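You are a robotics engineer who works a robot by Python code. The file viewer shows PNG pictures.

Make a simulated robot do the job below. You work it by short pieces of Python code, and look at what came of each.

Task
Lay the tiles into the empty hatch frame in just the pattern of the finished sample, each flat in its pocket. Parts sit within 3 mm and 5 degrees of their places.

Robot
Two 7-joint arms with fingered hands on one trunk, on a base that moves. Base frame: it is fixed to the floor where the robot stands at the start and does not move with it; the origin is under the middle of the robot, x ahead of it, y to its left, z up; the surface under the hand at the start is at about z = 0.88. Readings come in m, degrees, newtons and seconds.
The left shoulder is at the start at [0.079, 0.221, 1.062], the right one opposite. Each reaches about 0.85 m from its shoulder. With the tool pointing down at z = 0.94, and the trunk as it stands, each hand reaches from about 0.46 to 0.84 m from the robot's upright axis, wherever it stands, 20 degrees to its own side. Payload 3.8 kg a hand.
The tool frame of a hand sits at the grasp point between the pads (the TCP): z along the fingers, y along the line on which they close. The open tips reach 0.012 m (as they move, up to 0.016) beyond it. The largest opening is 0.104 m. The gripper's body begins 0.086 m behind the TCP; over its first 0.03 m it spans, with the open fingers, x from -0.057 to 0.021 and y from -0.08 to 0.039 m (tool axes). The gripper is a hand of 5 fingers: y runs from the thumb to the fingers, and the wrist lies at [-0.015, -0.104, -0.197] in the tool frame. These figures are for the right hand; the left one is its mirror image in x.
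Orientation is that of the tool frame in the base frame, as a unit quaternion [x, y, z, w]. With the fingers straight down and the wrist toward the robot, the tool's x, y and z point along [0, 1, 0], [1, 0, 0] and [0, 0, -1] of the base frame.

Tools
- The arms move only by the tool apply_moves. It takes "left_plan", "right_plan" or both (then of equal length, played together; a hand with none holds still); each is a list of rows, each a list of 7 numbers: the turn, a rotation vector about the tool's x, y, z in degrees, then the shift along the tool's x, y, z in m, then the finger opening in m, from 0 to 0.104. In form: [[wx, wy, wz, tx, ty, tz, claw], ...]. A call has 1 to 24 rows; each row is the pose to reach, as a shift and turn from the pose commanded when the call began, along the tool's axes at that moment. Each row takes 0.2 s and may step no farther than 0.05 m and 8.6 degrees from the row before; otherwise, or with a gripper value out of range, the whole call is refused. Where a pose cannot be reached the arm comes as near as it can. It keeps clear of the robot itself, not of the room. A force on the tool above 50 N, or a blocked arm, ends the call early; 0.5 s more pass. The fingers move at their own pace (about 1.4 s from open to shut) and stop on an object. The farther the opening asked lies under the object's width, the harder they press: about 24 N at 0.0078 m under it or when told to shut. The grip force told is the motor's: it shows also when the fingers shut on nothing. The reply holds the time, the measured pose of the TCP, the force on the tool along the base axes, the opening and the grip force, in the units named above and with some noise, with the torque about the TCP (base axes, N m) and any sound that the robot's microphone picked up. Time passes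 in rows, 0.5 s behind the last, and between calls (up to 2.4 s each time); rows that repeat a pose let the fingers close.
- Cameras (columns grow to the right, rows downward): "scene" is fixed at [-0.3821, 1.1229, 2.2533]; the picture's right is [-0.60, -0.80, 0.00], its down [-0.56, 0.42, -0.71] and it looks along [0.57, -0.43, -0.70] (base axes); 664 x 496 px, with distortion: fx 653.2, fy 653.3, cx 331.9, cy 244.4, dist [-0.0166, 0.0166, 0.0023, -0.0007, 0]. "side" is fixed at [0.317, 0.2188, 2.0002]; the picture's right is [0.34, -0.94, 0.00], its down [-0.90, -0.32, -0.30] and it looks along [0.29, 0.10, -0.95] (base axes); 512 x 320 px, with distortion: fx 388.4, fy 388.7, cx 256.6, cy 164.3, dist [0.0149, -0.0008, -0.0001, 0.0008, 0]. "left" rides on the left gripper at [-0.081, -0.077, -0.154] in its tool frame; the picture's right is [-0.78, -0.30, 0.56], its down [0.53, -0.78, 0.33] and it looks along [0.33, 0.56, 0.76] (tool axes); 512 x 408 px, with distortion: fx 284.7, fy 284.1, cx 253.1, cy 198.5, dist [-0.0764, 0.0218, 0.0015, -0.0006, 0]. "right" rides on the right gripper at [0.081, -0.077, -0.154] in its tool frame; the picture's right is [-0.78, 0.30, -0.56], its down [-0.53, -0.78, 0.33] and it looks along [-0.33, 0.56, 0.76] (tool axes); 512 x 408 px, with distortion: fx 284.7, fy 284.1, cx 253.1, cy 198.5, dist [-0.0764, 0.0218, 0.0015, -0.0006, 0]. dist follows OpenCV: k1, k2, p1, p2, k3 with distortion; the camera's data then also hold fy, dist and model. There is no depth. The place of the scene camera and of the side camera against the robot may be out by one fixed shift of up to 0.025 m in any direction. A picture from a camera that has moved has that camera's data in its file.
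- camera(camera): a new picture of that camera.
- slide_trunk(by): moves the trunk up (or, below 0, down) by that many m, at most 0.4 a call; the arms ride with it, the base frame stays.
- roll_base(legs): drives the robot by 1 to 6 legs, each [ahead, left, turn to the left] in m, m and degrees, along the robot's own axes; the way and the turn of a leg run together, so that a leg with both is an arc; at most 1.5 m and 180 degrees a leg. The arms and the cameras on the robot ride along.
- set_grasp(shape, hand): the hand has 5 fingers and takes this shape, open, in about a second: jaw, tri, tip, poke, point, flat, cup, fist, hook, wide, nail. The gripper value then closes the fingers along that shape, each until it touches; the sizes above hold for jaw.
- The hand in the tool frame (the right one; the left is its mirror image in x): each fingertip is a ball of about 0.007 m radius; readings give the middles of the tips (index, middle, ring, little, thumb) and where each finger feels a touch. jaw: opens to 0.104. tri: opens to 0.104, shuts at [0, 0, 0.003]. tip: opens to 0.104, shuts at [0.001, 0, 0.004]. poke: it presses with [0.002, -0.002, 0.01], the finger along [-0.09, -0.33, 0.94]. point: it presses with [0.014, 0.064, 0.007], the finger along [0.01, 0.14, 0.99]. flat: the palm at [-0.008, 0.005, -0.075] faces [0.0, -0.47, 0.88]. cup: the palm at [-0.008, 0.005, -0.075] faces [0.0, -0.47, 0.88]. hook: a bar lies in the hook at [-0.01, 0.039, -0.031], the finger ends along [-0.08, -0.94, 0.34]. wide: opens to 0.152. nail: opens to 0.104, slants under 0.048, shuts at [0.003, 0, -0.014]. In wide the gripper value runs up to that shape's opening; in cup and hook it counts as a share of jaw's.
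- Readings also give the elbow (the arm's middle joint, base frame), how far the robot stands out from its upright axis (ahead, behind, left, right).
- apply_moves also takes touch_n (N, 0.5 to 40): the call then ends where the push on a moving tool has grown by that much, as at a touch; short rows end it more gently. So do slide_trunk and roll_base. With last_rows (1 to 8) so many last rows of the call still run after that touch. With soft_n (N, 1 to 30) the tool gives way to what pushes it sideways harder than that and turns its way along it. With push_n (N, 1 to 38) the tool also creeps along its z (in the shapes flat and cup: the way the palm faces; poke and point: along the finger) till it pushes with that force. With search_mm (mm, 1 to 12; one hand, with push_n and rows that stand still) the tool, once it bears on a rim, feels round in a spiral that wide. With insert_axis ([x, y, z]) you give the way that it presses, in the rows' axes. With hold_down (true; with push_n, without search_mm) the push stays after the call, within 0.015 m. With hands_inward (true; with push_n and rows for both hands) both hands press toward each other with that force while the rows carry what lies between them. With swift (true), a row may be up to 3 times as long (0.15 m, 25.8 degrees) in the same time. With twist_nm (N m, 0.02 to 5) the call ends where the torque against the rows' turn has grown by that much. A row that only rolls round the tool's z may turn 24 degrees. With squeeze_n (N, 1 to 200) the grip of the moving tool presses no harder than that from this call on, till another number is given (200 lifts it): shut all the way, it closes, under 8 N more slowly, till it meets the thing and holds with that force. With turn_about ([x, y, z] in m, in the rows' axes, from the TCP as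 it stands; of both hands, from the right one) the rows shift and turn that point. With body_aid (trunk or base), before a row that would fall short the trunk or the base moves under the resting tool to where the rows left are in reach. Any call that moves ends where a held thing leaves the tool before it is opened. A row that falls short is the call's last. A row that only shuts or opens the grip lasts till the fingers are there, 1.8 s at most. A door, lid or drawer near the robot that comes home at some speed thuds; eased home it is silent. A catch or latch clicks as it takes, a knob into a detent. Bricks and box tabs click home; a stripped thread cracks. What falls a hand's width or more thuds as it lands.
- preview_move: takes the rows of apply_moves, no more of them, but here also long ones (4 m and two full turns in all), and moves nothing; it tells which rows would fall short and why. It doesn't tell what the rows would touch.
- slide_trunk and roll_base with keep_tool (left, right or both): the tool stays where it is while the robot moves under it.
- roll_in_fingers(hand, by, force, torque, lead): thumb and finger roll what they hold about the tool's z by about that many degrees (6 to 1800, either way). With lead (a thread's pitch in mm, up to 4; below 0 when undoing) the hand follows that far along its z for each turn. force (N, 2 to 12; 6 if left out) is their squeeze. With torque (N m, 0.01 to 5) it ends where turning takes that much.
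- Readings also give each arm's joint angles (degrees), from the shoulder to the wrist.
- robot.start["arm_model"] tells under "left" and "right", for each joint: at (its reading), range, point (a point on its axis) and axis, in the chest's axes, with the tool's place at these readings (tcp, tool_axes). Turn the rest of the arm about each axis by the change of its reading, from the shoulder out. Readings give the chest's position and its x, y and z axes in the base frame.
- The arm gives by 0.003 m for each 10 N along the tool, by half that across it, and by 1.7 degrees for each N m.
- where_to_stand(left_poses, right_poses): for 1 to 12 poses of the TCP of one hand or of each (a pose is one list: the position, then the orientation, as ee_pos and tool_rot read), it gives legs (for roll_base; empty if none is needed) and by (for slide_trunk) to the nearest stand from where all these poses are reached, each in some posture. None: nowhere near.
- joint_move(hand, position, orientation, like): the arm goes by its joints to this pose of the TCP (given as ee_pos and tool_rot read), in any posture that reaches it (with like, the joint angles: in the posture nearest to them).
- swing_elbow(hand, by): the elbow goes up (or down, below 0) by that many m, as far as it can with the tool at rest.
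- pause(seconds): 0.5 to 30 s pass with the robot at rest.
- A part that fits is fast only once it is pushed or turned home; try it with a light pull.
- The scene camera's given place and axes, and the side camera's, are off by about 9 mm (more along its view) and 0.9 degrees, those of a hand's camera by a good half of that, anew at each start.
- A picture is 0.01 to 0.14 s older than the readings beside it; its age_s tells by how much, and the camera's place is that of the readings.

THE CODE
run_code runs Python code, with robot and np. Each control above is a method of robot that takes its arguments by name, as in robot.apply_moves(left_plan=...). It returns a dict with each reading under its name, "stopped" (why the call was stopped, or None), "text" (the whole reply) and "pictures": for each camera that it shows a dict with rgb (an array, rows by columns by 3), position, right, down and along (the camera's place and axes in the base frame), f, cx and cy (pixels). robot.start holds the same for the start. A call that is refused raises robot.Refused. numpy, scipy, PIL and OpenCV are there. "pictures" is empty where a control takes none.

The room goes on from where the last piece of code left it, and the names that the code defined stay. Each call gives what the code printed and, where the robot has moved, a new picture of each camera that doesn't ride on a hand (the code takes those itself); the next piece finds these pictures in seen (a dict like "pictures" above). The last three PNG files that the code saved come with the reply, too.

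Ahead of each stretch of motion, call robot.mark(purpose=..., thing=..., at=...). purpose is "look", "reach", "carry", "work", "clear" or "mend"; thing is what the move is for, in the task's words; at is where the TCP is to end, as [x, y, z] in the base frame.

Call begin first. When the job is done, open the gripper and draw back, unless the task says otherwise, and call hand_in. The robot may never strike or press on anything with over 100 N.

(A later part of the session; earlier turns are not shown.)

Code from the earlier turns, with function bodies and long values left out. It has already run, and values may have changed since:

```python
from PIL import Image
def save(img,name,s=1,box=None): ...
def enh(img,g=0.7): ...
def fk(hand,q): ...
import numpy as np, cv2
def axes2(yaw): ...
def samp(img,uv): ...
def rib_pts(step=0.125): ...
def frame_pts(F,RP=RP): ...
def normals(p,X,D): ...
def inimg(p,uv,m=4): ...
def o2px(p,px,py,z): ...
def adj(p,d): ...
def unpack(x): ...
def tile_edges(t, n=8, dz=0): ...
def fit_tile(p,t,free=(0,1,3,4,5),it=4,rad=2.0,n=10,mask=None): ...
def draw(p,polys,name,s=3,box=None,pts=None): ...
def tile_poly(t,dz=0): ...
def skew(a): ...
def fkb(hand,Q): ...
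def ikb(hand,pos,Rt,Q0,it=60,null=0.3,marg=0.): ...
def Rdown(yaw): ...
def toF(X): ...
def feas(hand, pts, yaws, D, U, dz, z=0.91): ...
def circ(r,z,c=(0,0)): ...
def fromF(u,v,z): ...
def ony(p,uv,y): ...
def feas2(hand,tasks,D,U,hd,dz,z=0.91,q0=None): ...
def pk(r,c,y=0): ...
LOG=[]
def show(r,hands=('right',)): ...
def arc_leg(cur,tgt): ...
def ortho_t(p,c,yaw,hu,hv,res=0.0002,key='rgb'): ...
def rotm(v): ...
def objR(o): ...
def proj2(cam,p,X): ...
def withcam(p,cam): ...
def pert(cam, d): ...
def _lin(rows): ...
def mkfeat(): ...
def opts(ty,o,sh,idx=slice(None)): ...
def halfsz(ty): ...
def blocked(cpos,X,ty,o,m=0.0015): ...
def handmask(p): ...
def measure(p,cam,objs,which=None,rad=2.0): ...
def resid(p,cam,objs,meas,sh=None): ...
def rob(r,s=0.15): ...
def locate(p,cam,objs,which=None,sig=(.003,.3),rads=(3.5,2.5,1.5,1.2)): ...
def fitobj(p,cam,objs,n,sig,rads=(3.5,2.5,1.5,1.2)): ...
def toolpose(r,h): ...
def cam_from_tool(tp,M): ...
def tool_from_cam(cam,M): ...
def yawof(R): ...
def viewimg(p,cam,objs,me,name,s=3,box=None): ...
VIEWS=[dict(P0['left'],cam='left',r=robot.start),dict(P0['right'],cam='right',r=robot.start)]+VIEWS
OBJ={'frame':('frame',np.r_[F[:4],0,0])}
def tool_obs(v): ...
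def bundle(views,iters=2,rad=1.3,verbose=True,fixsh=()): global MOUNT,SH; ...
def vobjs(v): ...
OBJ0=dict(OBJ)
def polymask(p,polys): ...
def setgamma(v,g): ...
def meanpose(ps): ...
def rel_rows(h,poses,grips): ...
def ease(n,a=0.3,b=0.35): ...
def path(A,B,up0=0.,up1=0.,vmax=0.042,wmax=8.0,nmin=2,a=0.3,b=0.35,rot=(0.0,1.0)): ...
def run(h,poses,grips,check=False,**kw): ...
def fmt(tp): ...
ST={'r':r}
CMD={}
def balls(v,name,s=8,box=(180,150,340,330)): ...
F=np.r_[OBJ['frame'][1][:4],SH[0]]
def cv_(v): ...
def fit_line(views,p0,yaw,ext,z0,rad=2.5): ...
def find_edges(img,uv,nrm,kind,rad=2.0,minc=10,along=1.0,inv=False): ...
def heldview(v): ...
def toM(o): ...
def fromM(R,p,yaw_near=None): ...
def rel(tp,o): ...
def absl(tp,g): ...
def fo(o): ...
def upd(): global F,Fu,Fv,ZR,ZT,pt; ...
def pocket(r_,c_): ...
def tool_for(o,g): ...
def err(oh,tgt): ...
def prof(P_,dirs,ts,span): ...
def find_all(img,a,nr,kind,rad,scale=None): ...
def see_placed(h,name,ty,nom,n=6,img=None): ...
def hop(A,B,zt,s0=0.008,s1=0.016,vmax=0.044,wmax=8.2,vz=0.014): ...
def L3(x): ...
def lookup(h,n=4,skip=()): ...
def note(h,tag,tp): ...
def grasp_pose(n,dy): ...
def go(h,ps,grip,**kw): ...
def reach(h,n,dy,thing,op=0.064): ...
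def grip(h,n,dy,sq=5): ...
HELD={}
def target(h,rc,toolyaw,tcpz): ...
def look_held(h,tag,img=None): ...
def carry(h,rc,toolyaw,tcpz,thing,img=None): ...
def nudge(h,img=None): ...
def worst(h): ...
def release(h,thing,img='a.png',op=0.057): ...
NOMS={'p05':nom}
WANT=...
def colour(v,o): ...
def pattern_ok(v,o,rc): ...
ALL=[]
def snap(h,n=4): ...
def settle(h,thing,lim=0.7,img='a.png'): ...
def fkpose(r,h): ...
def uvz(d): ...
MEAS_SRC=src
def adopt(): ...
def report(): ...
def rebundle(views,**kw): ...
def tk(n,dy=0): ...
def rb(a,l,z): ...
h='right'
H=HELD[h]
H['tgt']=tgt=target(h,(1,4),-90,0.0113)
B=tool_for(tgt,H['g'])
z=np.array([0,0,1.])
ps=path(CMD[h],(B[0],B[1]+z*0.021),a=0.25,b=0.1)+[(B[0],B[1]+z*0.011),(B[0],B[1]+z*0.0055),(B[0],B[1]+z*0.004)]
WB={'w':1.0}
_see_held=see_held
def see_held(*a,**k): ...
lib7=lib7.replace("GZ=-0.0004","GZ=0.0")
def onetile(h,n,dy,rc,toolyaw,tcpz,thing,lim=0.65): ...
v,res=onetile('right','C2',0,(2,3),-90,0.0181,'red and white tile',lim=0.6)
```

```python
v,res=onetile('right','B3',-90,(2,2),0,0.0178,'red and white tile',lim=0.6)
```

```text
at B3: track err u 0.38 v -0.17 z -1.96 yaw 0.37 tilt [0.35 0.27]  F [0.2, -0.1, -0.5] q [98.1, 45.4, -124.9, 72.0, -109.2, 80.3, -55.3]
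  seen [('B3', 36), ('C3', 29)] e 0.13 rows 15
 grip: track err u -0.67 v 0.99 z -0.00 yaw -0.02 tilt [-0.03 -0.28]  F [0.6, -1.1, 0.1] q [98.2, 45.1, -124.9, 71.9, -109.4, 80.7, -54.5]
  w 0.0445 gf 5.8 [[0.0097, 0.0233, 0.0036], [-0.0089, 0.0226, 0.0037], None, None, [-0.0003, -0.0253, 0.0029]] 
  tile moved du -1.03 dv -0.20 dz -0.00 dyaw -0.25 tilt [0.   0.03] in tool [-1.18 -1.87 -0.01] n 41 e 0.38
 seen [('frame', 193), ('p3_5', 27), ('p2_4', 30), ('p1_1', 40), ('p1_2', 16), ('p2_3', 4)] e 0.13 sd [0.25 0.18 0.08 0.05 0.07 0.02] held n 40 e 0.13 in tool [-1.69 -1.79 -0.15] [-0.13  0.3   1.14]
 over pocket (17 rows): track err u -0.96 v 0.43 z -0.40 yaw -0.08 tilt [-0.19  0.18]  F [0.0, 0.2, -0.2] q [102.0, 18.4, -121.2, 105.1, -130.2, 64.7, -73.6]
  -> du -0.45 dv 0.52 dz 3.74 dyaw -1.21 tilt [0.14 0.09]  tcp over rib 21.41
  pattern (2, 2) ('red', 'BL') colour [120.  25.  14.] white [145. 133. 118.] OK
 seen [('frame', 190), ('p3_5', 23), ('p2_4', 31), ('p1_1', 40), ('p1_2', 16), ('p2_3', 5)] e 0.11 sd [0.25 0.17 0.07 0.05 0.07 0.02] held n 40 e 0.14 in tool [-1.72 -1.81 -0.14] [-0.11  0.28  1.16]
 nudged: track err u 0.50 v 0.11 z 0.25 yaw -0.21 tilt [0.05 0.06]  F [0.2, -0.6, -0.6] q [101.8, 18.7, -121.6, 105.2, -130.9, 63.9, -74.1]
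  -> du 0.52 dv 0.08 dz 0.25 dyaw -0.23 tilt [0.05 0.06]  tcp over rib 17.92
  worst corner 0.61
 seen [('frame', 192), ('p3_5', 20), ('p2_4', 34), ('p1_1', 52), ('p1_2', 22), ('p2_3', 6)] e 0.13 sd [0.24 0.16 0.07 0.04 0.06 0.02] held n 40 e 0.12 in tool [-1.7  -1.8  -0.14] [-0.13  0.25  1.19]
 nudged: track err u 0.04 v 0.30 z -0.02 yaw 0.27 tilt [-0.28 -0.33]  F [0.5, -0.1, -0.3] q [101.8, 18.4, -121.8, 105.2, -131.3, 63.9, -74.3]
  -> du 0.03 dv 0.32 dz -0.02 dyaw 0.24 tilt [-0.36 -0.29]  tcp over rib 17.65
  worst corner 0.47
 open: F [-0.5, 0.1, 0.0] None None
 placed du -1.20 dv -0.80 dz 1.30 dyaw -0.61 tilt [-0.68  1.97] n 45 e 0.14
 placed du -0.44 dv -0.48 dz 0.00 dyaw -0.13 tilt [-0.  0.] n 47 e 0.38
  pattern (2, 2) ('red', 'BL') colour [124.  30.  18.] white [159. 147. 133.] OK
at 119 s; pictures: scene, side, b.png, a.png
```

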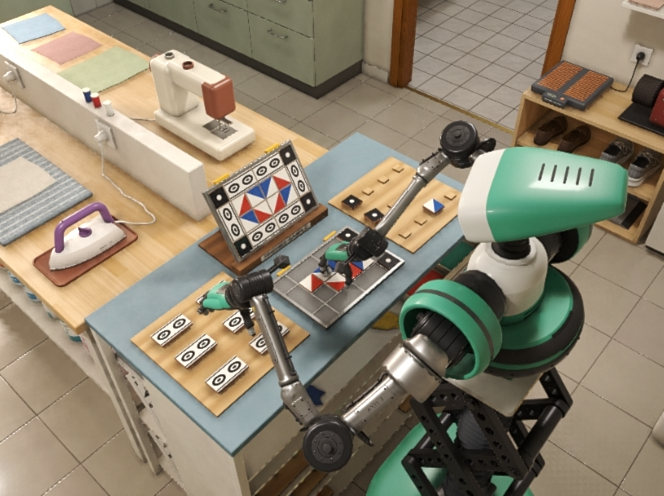

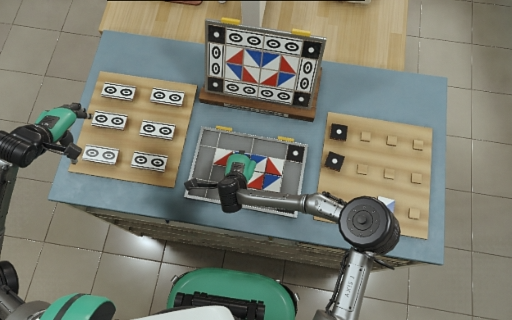

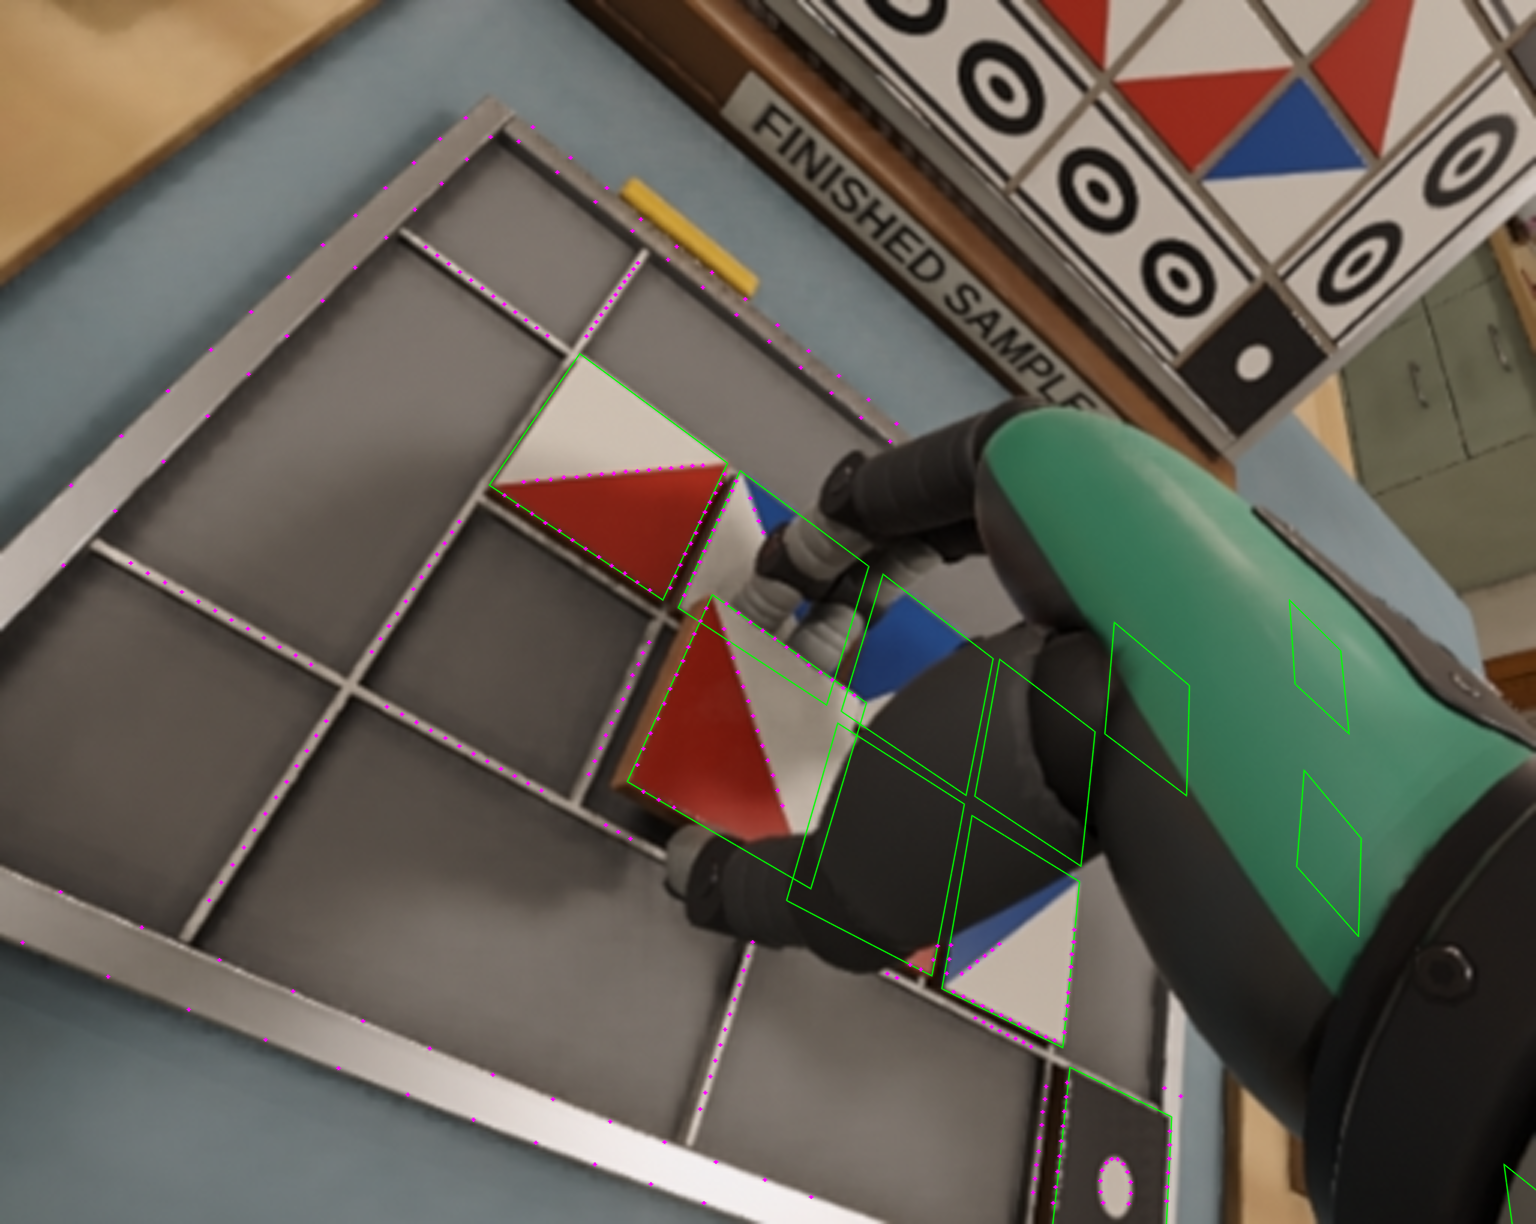

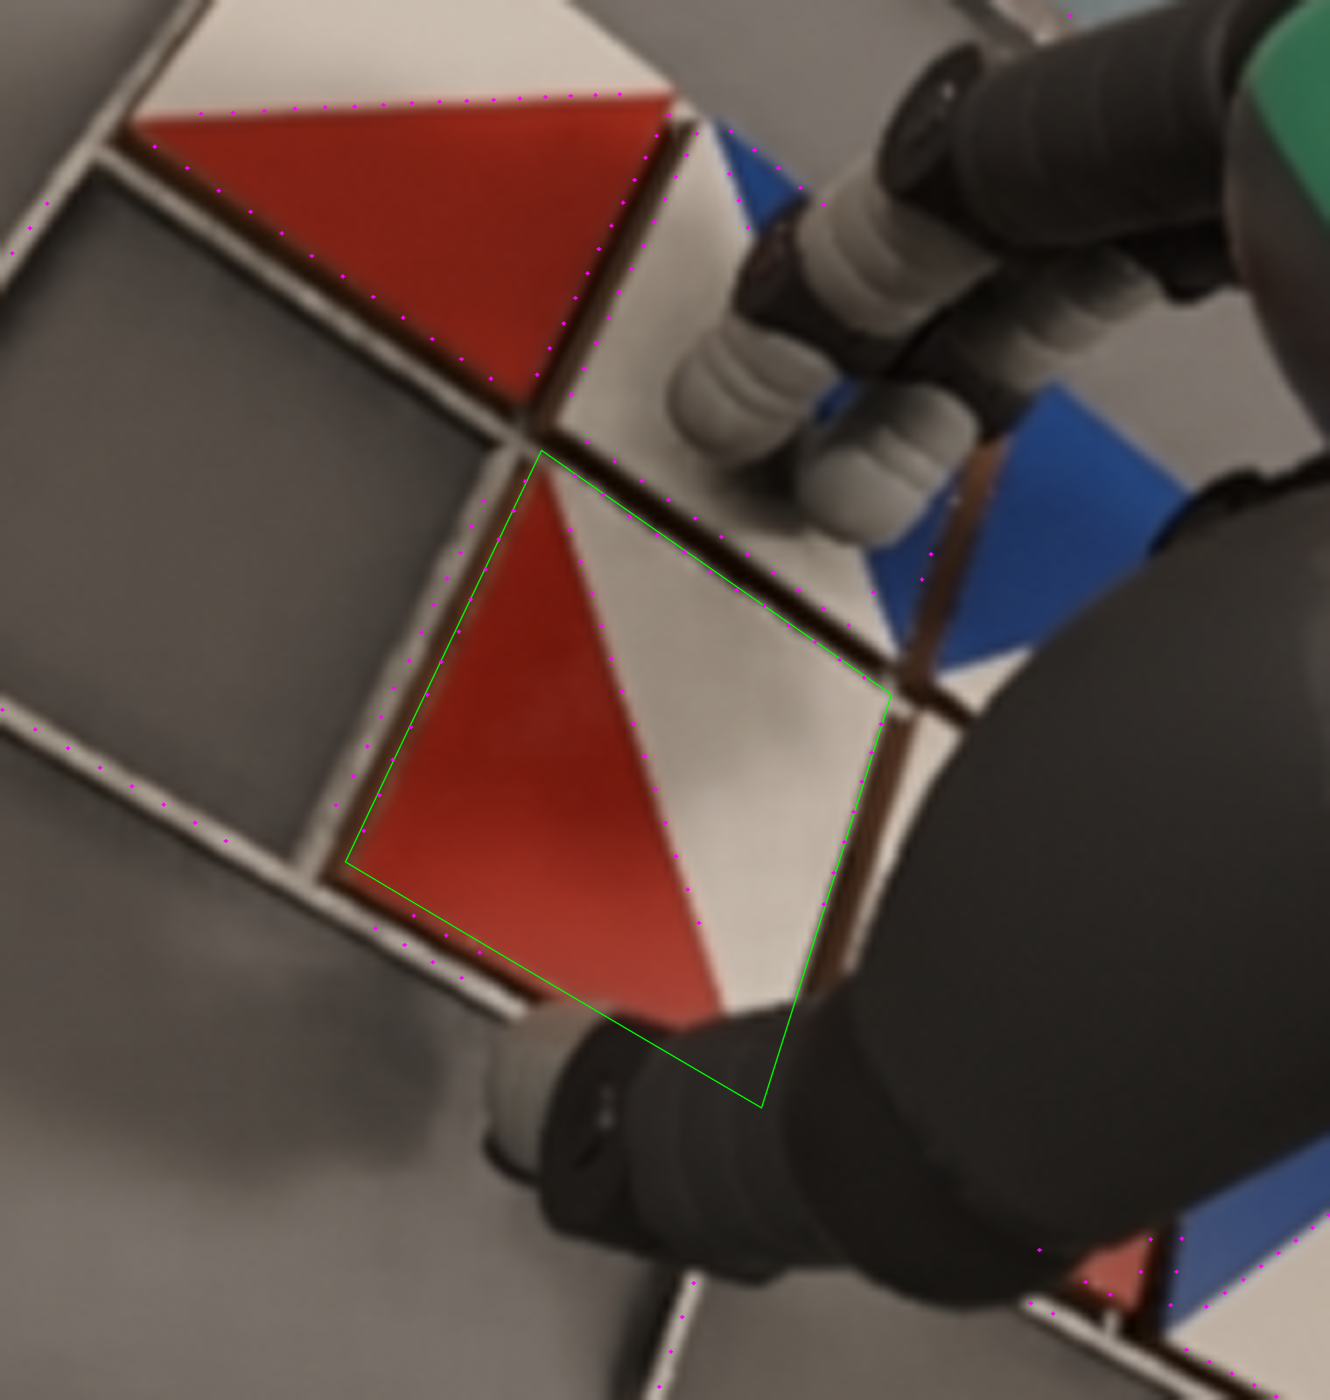

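```python
vr=ALL[-1]
save(enh(vr['rgb'],0.7),'a.png',13,(185,190,290,305))
ST['r']=LOG[-1]; CMD['left']=toolpose(ST['r'],'left')
vl,tpl=lookup('left',8); print([(m[0],len(m[1])) for m in vl['me']],vl['e'])
viewimg(vl,vl['fit'],OBJ,vl['me'],'b.png',3)
Image.fromarray(enh(ortho_t(cv_(vr),pocket(2,2),F[3],0.06,0.045,0.0001),0.7)).save('c.png')
```

```text
[('frame', 23), ('D1', 100), ('D2', 75), ('E1', 100), ('E2', 100), ('F1', 140), ('F2', 120)] 0.08865330720590317
at 119 s; pictures: a.png, b.png, c.png
```

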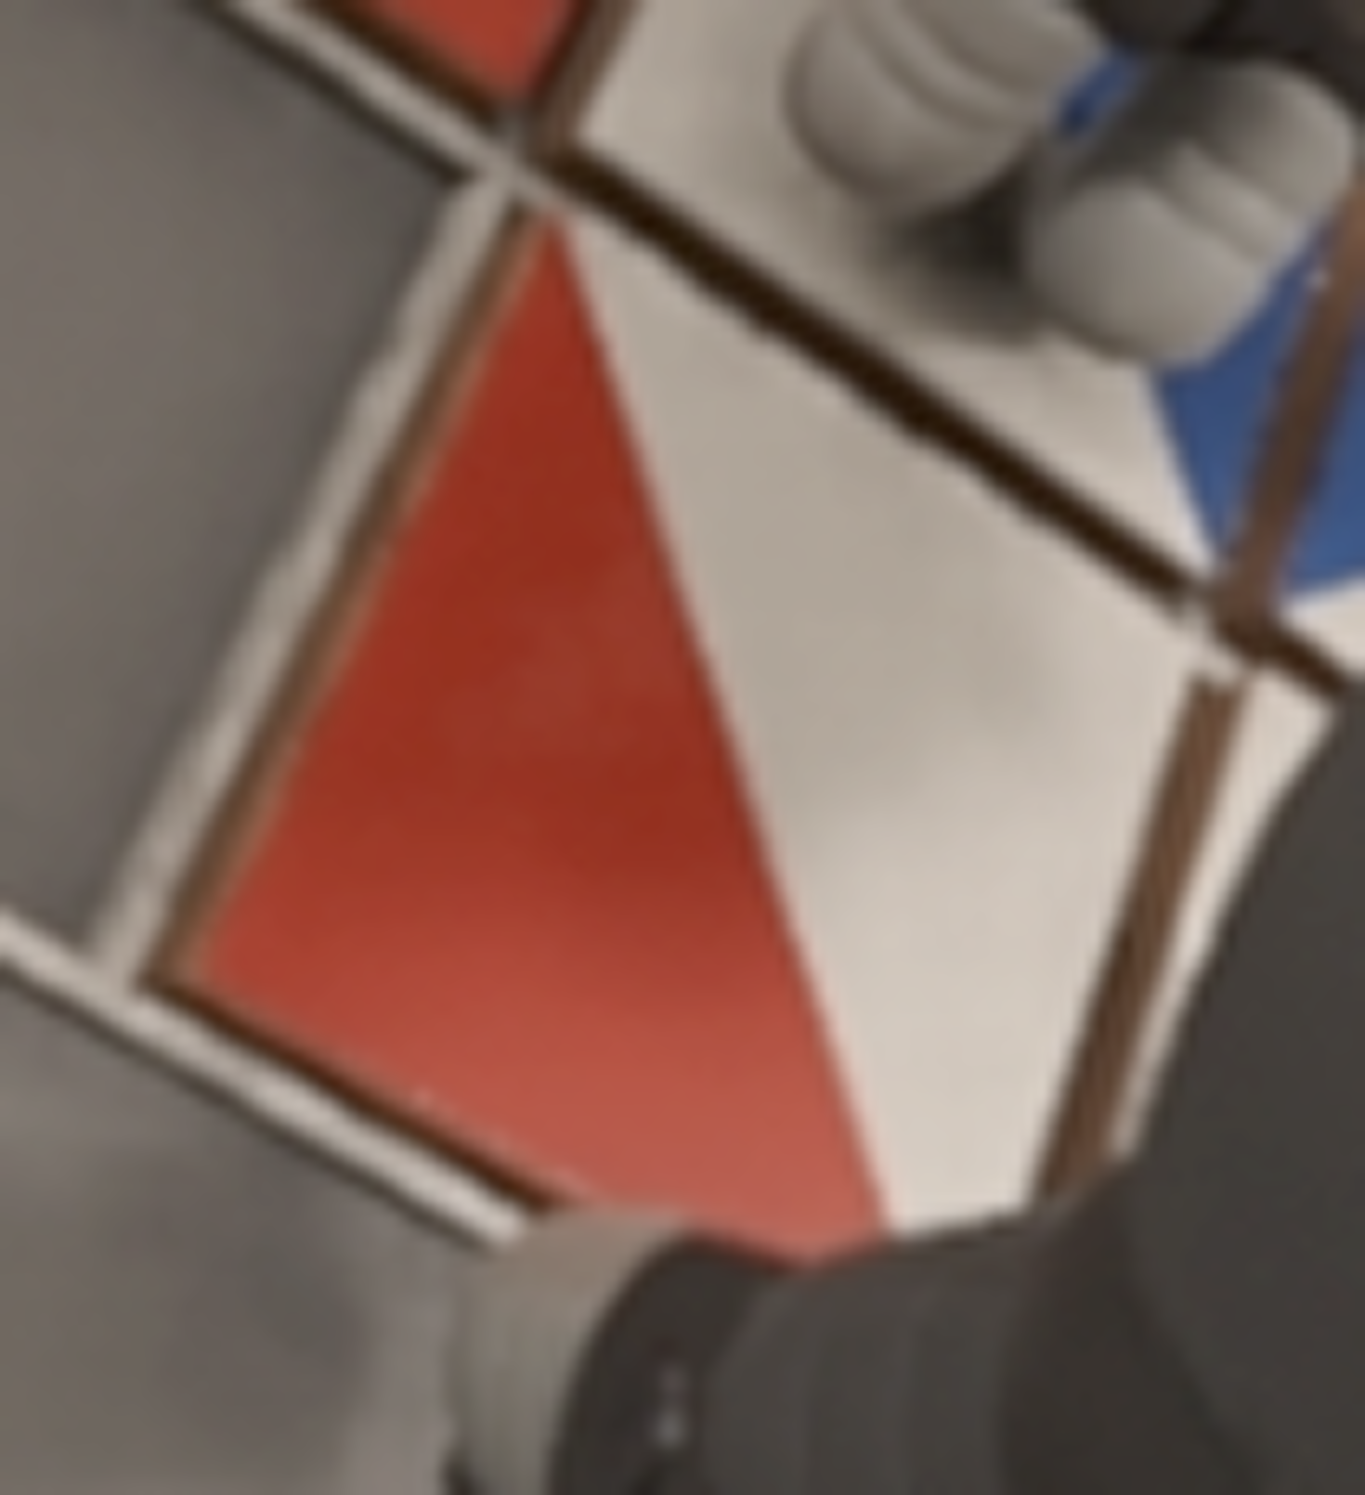

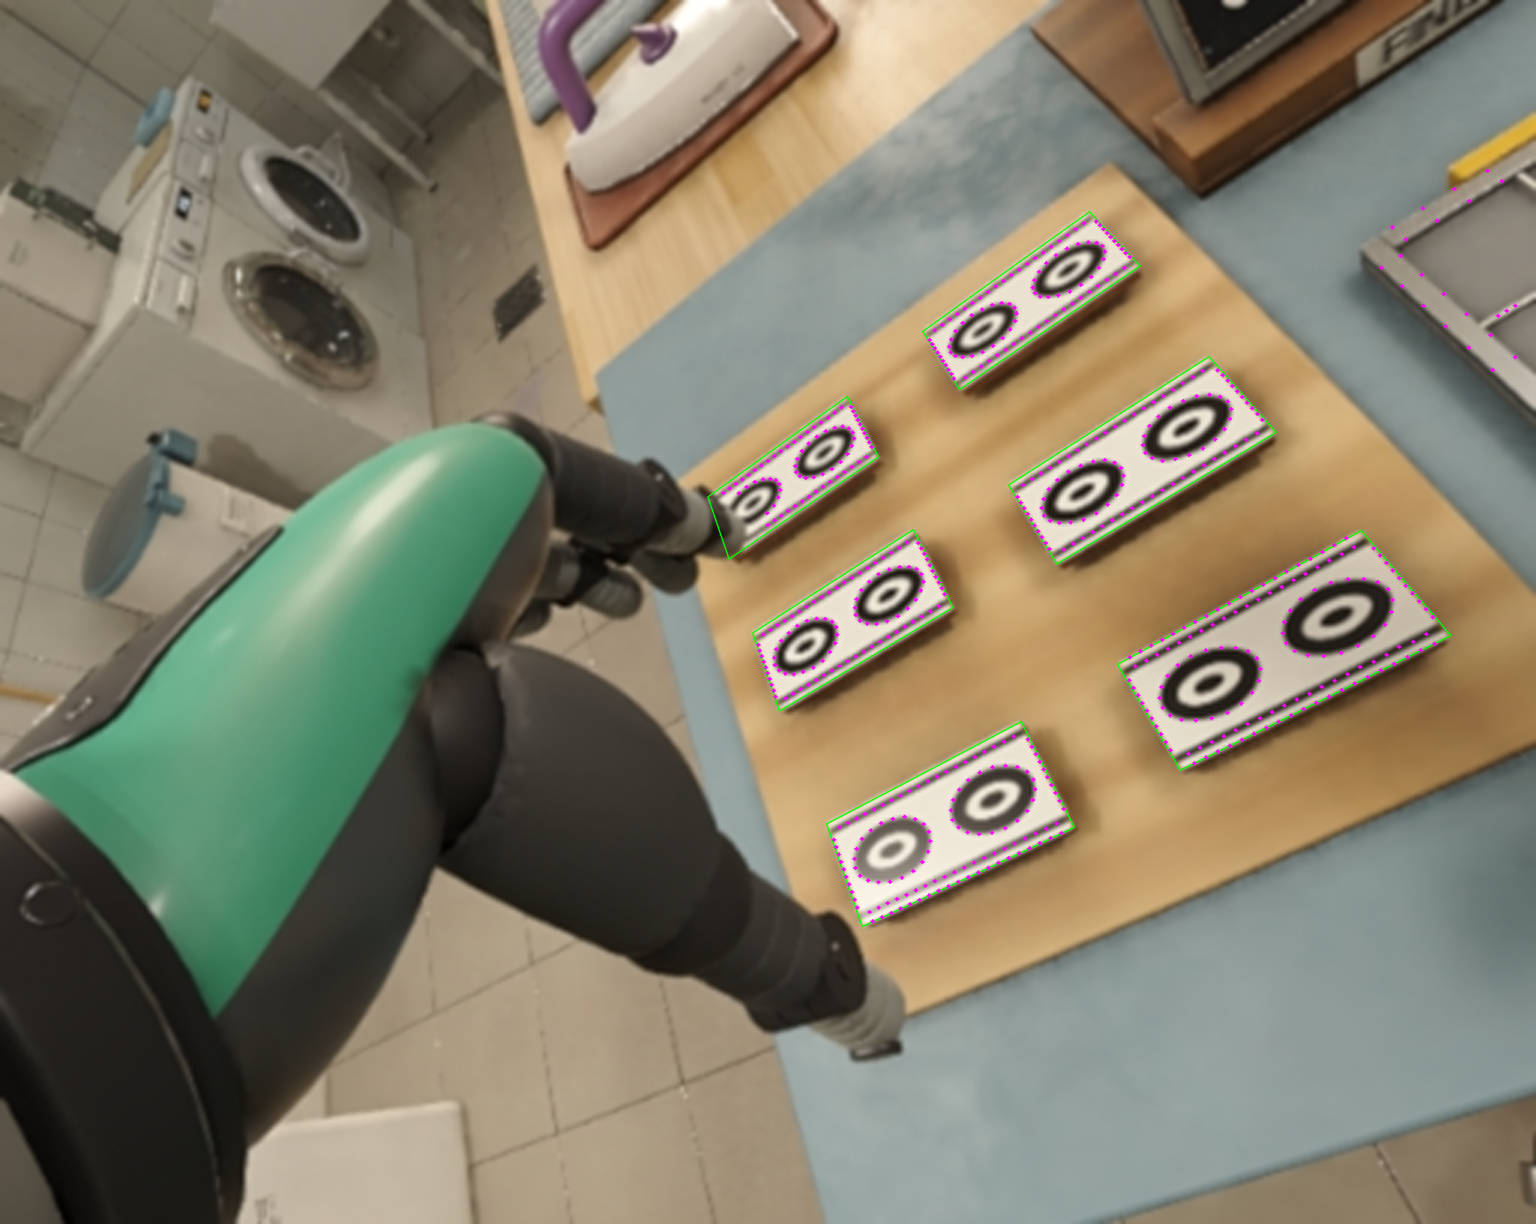

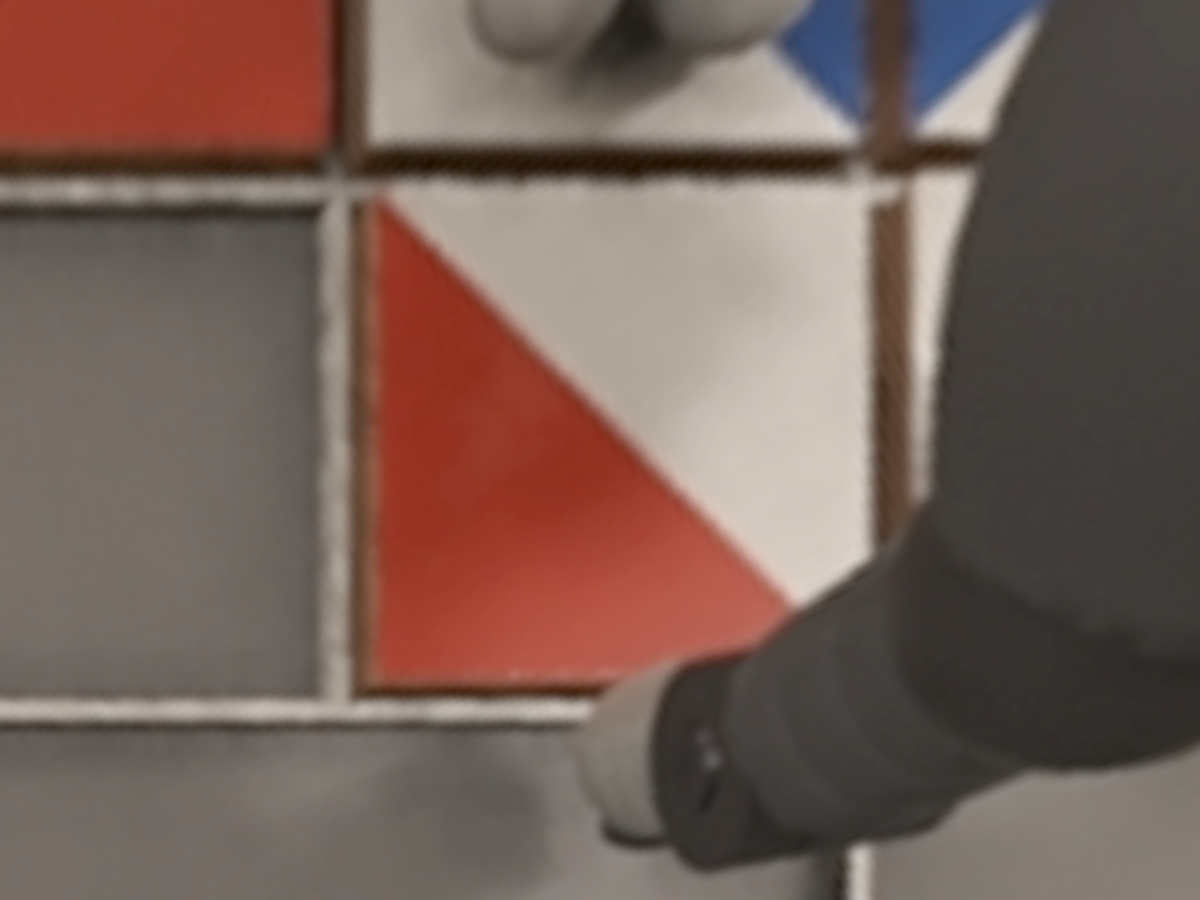

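```python
MEAS2=MEAS_SRC.replace("        if g.sum()>=4:","        if ty!='frame' and n[0] not in 'pt': wt=wt*WB['w']\n        if g.sum()>=4:")
MEAS2=MEAS2.replace("ok&=~(edge&(sl>-0.08)&(sl<0.95)&~nb)","ci=samp(p['raw'],np.nan_to_num(proj2(cam,p,X-outw*0.0025))); pale=(ci.min(1)>0.6*ci.max(1))&(ci.max(1)>55)\n            ok&=~(edge&(sl>-0.08)&(sl<0.95)&(pale|~nb))")
exec(MEAS2)
nom=NOMS['p2_2']; ob=dict(OBJ); ob['p2_2']=(OBJ['p2_2'][0],nom)
for sig in [(.002,.002,.002,1.5,3,3),(.002,.002,1e-6,1.5,1e-4,1e-4)]:
    o2,meh,cvh,eh=fitobj(heldview(vr),vr['fit'],ob,'p2_2',sig); print(err(o2,nom),len(meh[0][1]),eh)
OBJ['p2_2']=(OBJ['p2_2'][0],o2*[1,1,1,1,0,0]); vr['others']['p2_2']=OBJ['p2_2']
VIEWS.append(vl)
v,res=onetile('right','C3',-90,(2,1),0,0.0178,'blue and white tile',lim=0.65)
```

```text
du -1.29 dv -0.82 dz 1.46 dyaw 1.34 tilt [-0.86 -3.22] 29 0.08786792547909655
du -0.94 dv 0.27 dz -0.00 dyaw 0.25 tilt [ 0. -0.] 25 0.10794141689933583
 at C3: track err u 0.77 v 0.17 z -2.50 yaw 0.08 tilt [0.13 0.47]  F [0.7, 0.2, 0.7] q [101.3, 62.2, -124.1, 98.5, -116.3, 89.7, -41.9]
  seen [('C3', 34)] e 0.07 rows 18
 grip: track err u -0.05 v -0.63 z 0.60 yaw -0.01 tilt [ 0.27 -0.31]  F [-0.4, -1.1, -0.4] q [101.6, 62.8, -124.1, 99.4, -116.9, 89.8, -41.3]
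  w 0.0437 gf 4.8 [[0.0081, 0.0233, 0.004], [-0.0078, 0.0234, 0.0035], None, None, [0.0, -0.0247, 0.0024]] 
  tile moved du 0.51 dv -0.88 dz 0.03 dyaw 0.76 tilt [-0.01 -0.04] in tool [-0.22 -0.92  0.58] n 43 e 0.11
 seen [('frame', 172), ('E1', 25), ('F1', 8), ('p3_5', 10), ('p2_4', 31), ('p1_1', 12), ('p2_3', 26)] e 0.10 sd [0.22 0.22 0.09 0.06 0.06 0.02] held n 42 e 0.11 in tool [ 0.11 -0.94  0.58] [ 0.3  -0.49  0.42]
 over pocket (17 rows): track err u -1.10 v 1.50 z -1.52 yaw -0.09 tilt [-0.37 -0.13]  F [-0.2, -0.4, -0.5] q [94.8, 11.1, -114.3, 96.4, -130.2, 70.2, -76.1]
  -> du -1.43 dv 1.48 dz 2.47 dyaw -0.51 tilt [-0.88  0.24]  tcp over rib 20.28
  pattern (2, 1) ('blue', 'TR') colour [22. 39. 76.] white [154. 142. 128.] OK
 seen [('frame', 173), ('E1', 24), ('F1', 9), ('p3_5', 7), ('p2_4', 28), ('p1_1', 12), ('p2_3', 26)] e 0.13 sd [0.23 0.22 0.09 0.06 0.06 0.02] held n 43 e 0.11 in tool [ 0.1  -0.92  0.6 ] [ 0.32 -0.51  0.43]
 nudged: track err u 0.46 v 0.08 z 0.62 yaw -0.04 tilt [ 0.04 -0.05]  F [0.0, 0.2, -1.1] q [94.6, 12.2, -114.6, 97.7, -131.7, 69.2, -75.1]
  -> du 0.47 dv 0.09 dz 0.60 dyaw -0.06 tilt [ 0.02 -0.03]  tcp over rib 18.43
  worst corner 0.49
 open: F [0.3, 0.8, 0.3] None None
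 placed du 0.53 dv 0.12 dz -0.04 dyaw -0.00 tilt [ 0.29 -0.02] n 49 e 0.08
 placed du 0.53 dv 0.11 dz -0.00 dyaw -0.06 tilt [0. 0.] n 49 e 0.11
  pattern (2, 1) ('blue', 'TR') colour [26. 44. 83.] white [160. 148. 134.] OK
at 131 s; pictures: scene, side, b.png, a.png
```

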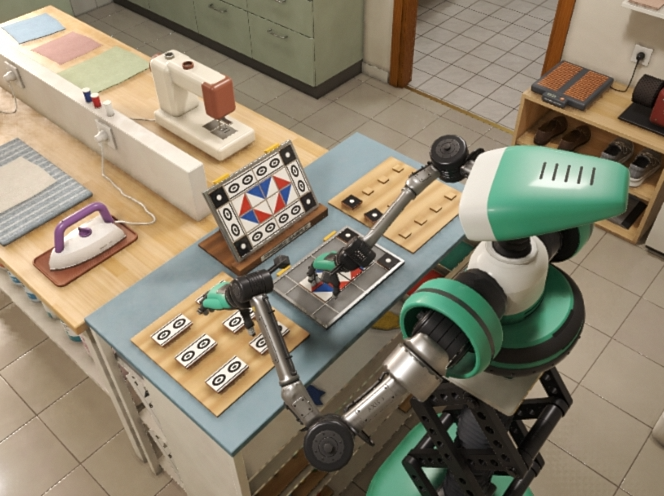

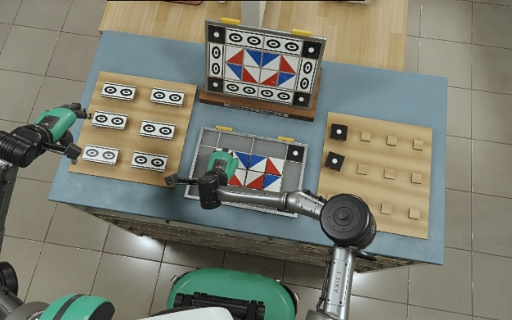

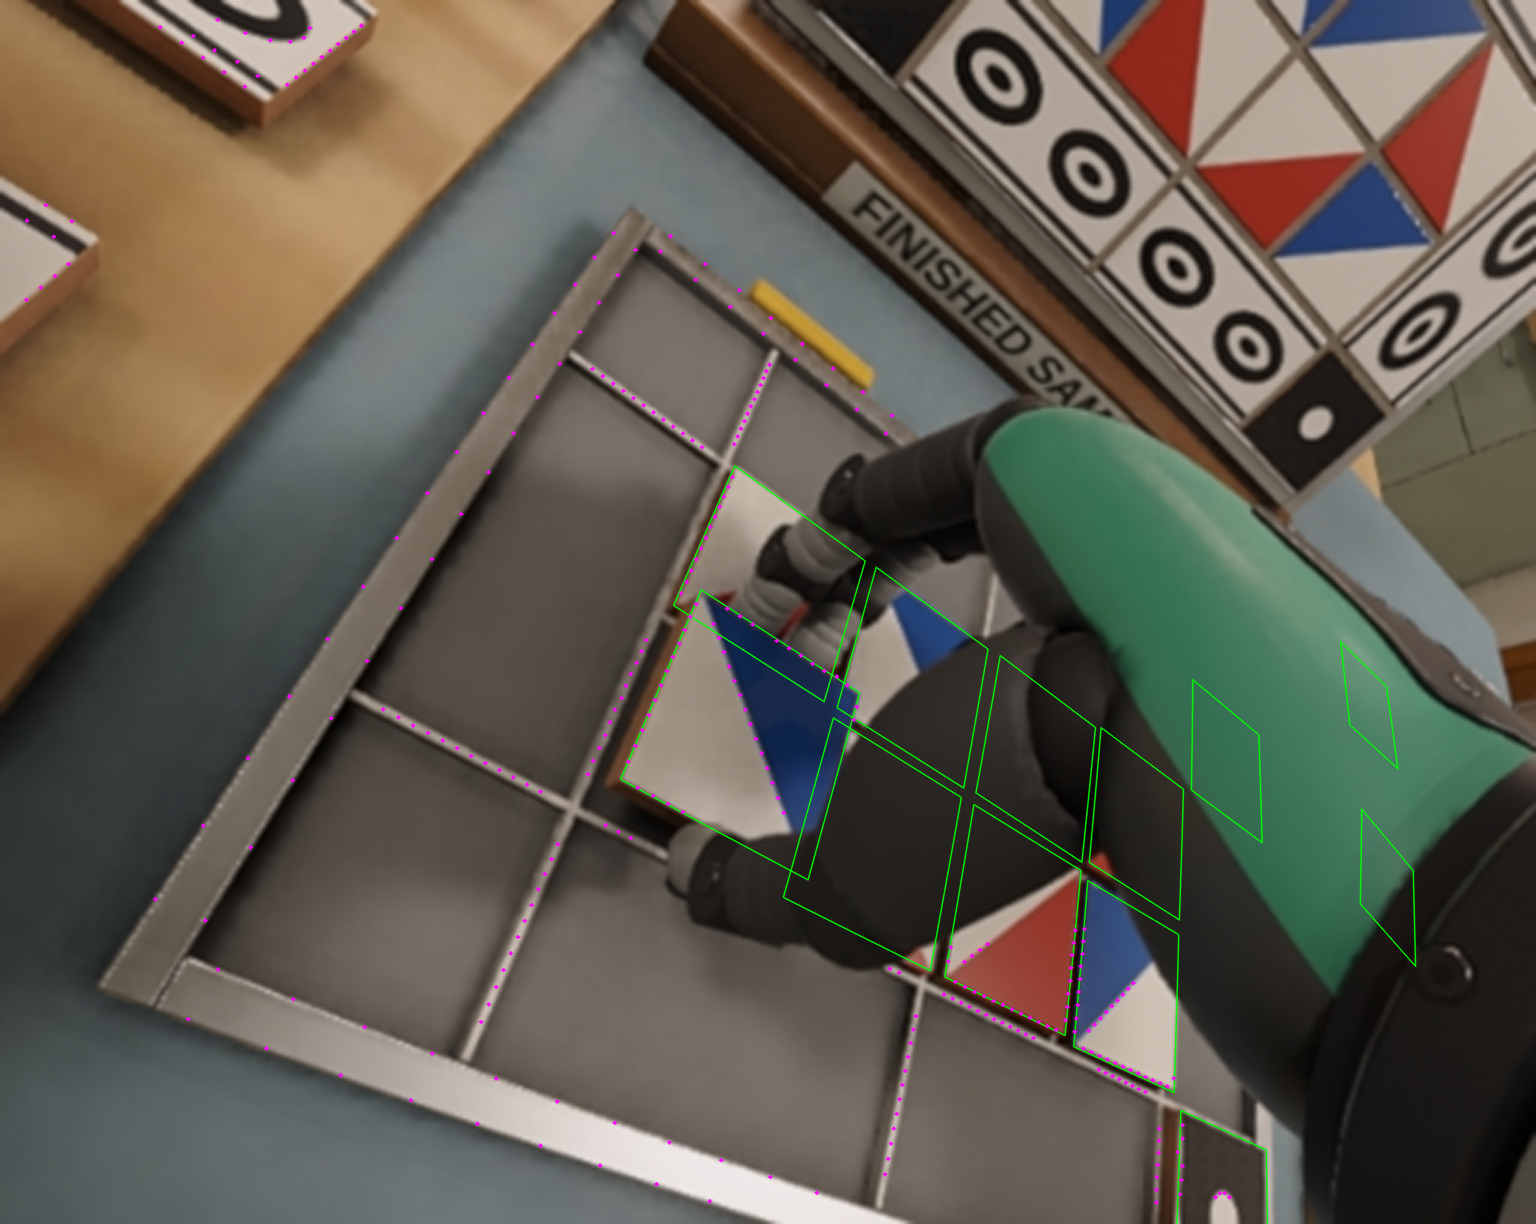

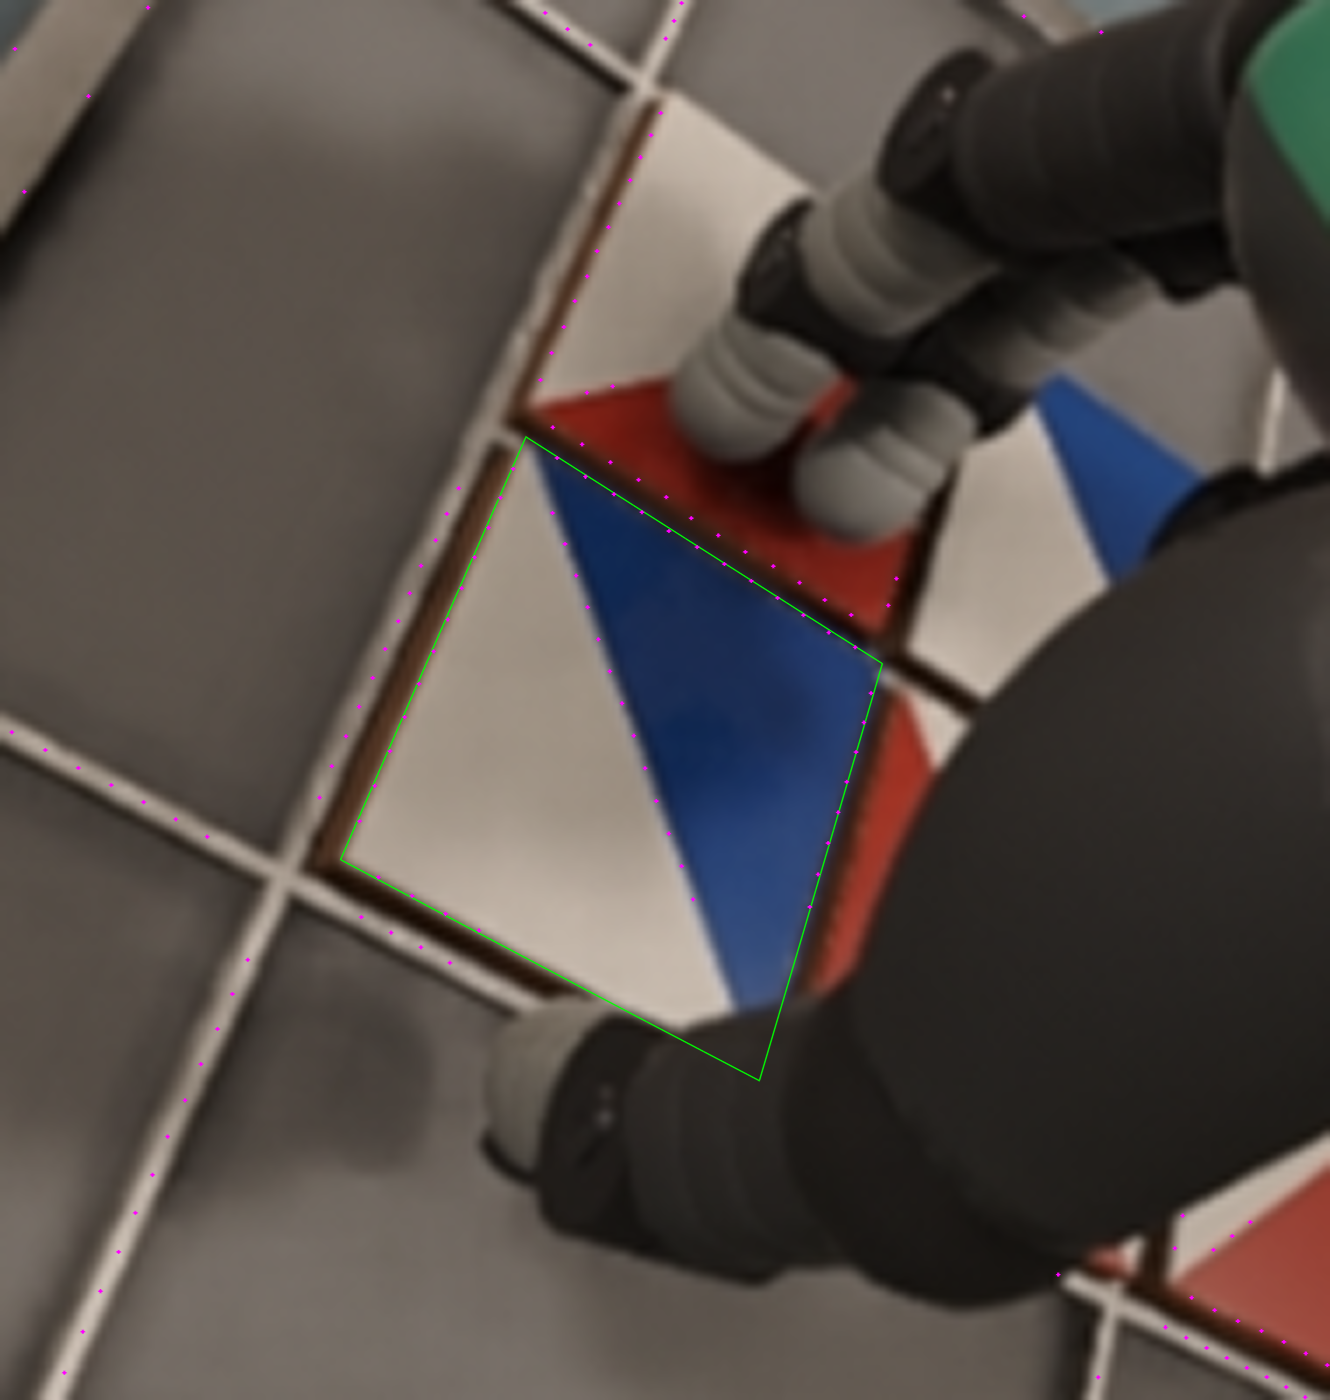

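```python
h='right'
v=reach(h,'B1',0,'black corner tile'); vb1=v
for n in [k for k in OBJ if k.startswith('p')]:
    me=measure(v,v['fit'],OBJ,[n],2.0)
    print(n,len(me[0][1]) if me else 0,end='; ')
save(enh(v['rgb'],0.8),'c.png',3)
v=grip(h,'B1',0)
v=carry(h,(3,0),0,0.0137,'black corner tile',img='b.png')
v,res=settle(h,'black corner tile',0.65)
```

```text
at B1: track err u 0.27 v 0.14 z -0.34 yaw -0.19 tilt [0.09 0.16]  F [-0.2, -0.1, 0.7] q [99.7, 53.0, -123.6, 97.0, -131.4, 47.9, -97.8]
  seen [('frame', 22), ('A1', 55), ('B1', 38), ('p05', 26)] e 0.15 rows 14
p05 26; p3_5 0; p2_4 0; p1_1 0; p1_2 0; p1_4 0; p1_3 0; p2_3 0; p2_2 0; p2_1 0;  grip: track err u -0.13 v 0.01 z -0.24 yaw -0.07 tilt [ 0.01 -0.17]  F [0.1, 0.3, 0.1] q [99.7, 53.0, -123.6, 97.0, -131.4, 47.9, -97.8]
  w 0.0446 gf 4.5 [[0.0083, 0.0227, 0.0038], [-0.0093, 0.0231, 0.0038], None, None, [0.0007, -0.0251, 0.0031]] 
  tile moved du 0.23 dv 0.13 dz 0.02 dyaw -0.42 tilt [0.02 0.01] in tool [-0.1  -1.51 -0.6 ] n 45 e 0.15
 seen [('frame', 102), ('E1', 34), ('F1', 104)] e 0.10 sd [0.4  0.32 0.19 0.07 0.09 0.03] held n 45 e 0.17 in tool [ 0.06 -1.37 -0.92] [-0.2  -0.57 -0.13]
 over pocket (15 rows): track err u 0.41 v -2.18 z -0.17 yaw 0.51 tilt [-0.07 -0.06]  F [0.0, 0.0, -0.5] q [94.2, 2.6, -113.3, 98.0, -130.0, 75.9, -69.8]
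  -> du 0.26 dv -2.05 dz 4.15 dyaw 0.63 tilt [ 0.26 -0.64]  tcp over rib 17.53
 seen [('frame', 103), ('E1', 36), ('F1', 100)] e 0.10 sd [0.39 0.31 0.18 0.06 0.08 0.03] held n 45 e 0.15 in tool [ 0.06 -1.38 -0.91] [-0.14 -0.49 -0.04]
 nudged: track err u -0.01 v 0.55 z 0.44 yaw -0.31 tilt [-0.14  0.21]  F [-0.6, 0.5, 0.0] q [93.6, 2.6, -113.3, 97.0, -129.8, 75.5, -69.5]
  -> du -0.02 dv 0.55 dz 0.44 dyaw -0.40 tilt [-0.29 -0.03]  tcp over rib 13.81
  worst corner 0.67
 seen [('frame', 100), ('E1', 33), ('F1', 100)] e 0.09 sd [0.39 0.31 0.18 0.06 0.08 0.03] held n 44 e 0.16 in tool [ 0.05 -1.36 -0.88] [-0.14 -0.42 -0.11]
 nudged: track err u 0.42 v -0.51 z -0.15 yaw -0.05 tilt [-0.05  0.32]  F [-0.4, 0.3, 0.1] q [93.7, 2.8, -113.4, 97.4, -130.0, 75.2, -69.6]
  -> du 0.43 dv -0.49 dz -0.17 dyaw 0.02 tilt [-0.32  0.07]  tcp over rib 13.24
  worst corner 0.55
 open: F [0.9, -0.2, -0.3] None None
 placed du -0.59 dv -1.03 dz -0.15 dyaw 0.10 tilt [2.15 0.74] n 32 e 0.14
 placed du -0.61 dv -1.13 dz -0.00 dyaw -0.17 tilt [0. 0.] n 32 e 0.15
at 142 s; pictures: scene, side, c.png, b.png, a.png
```

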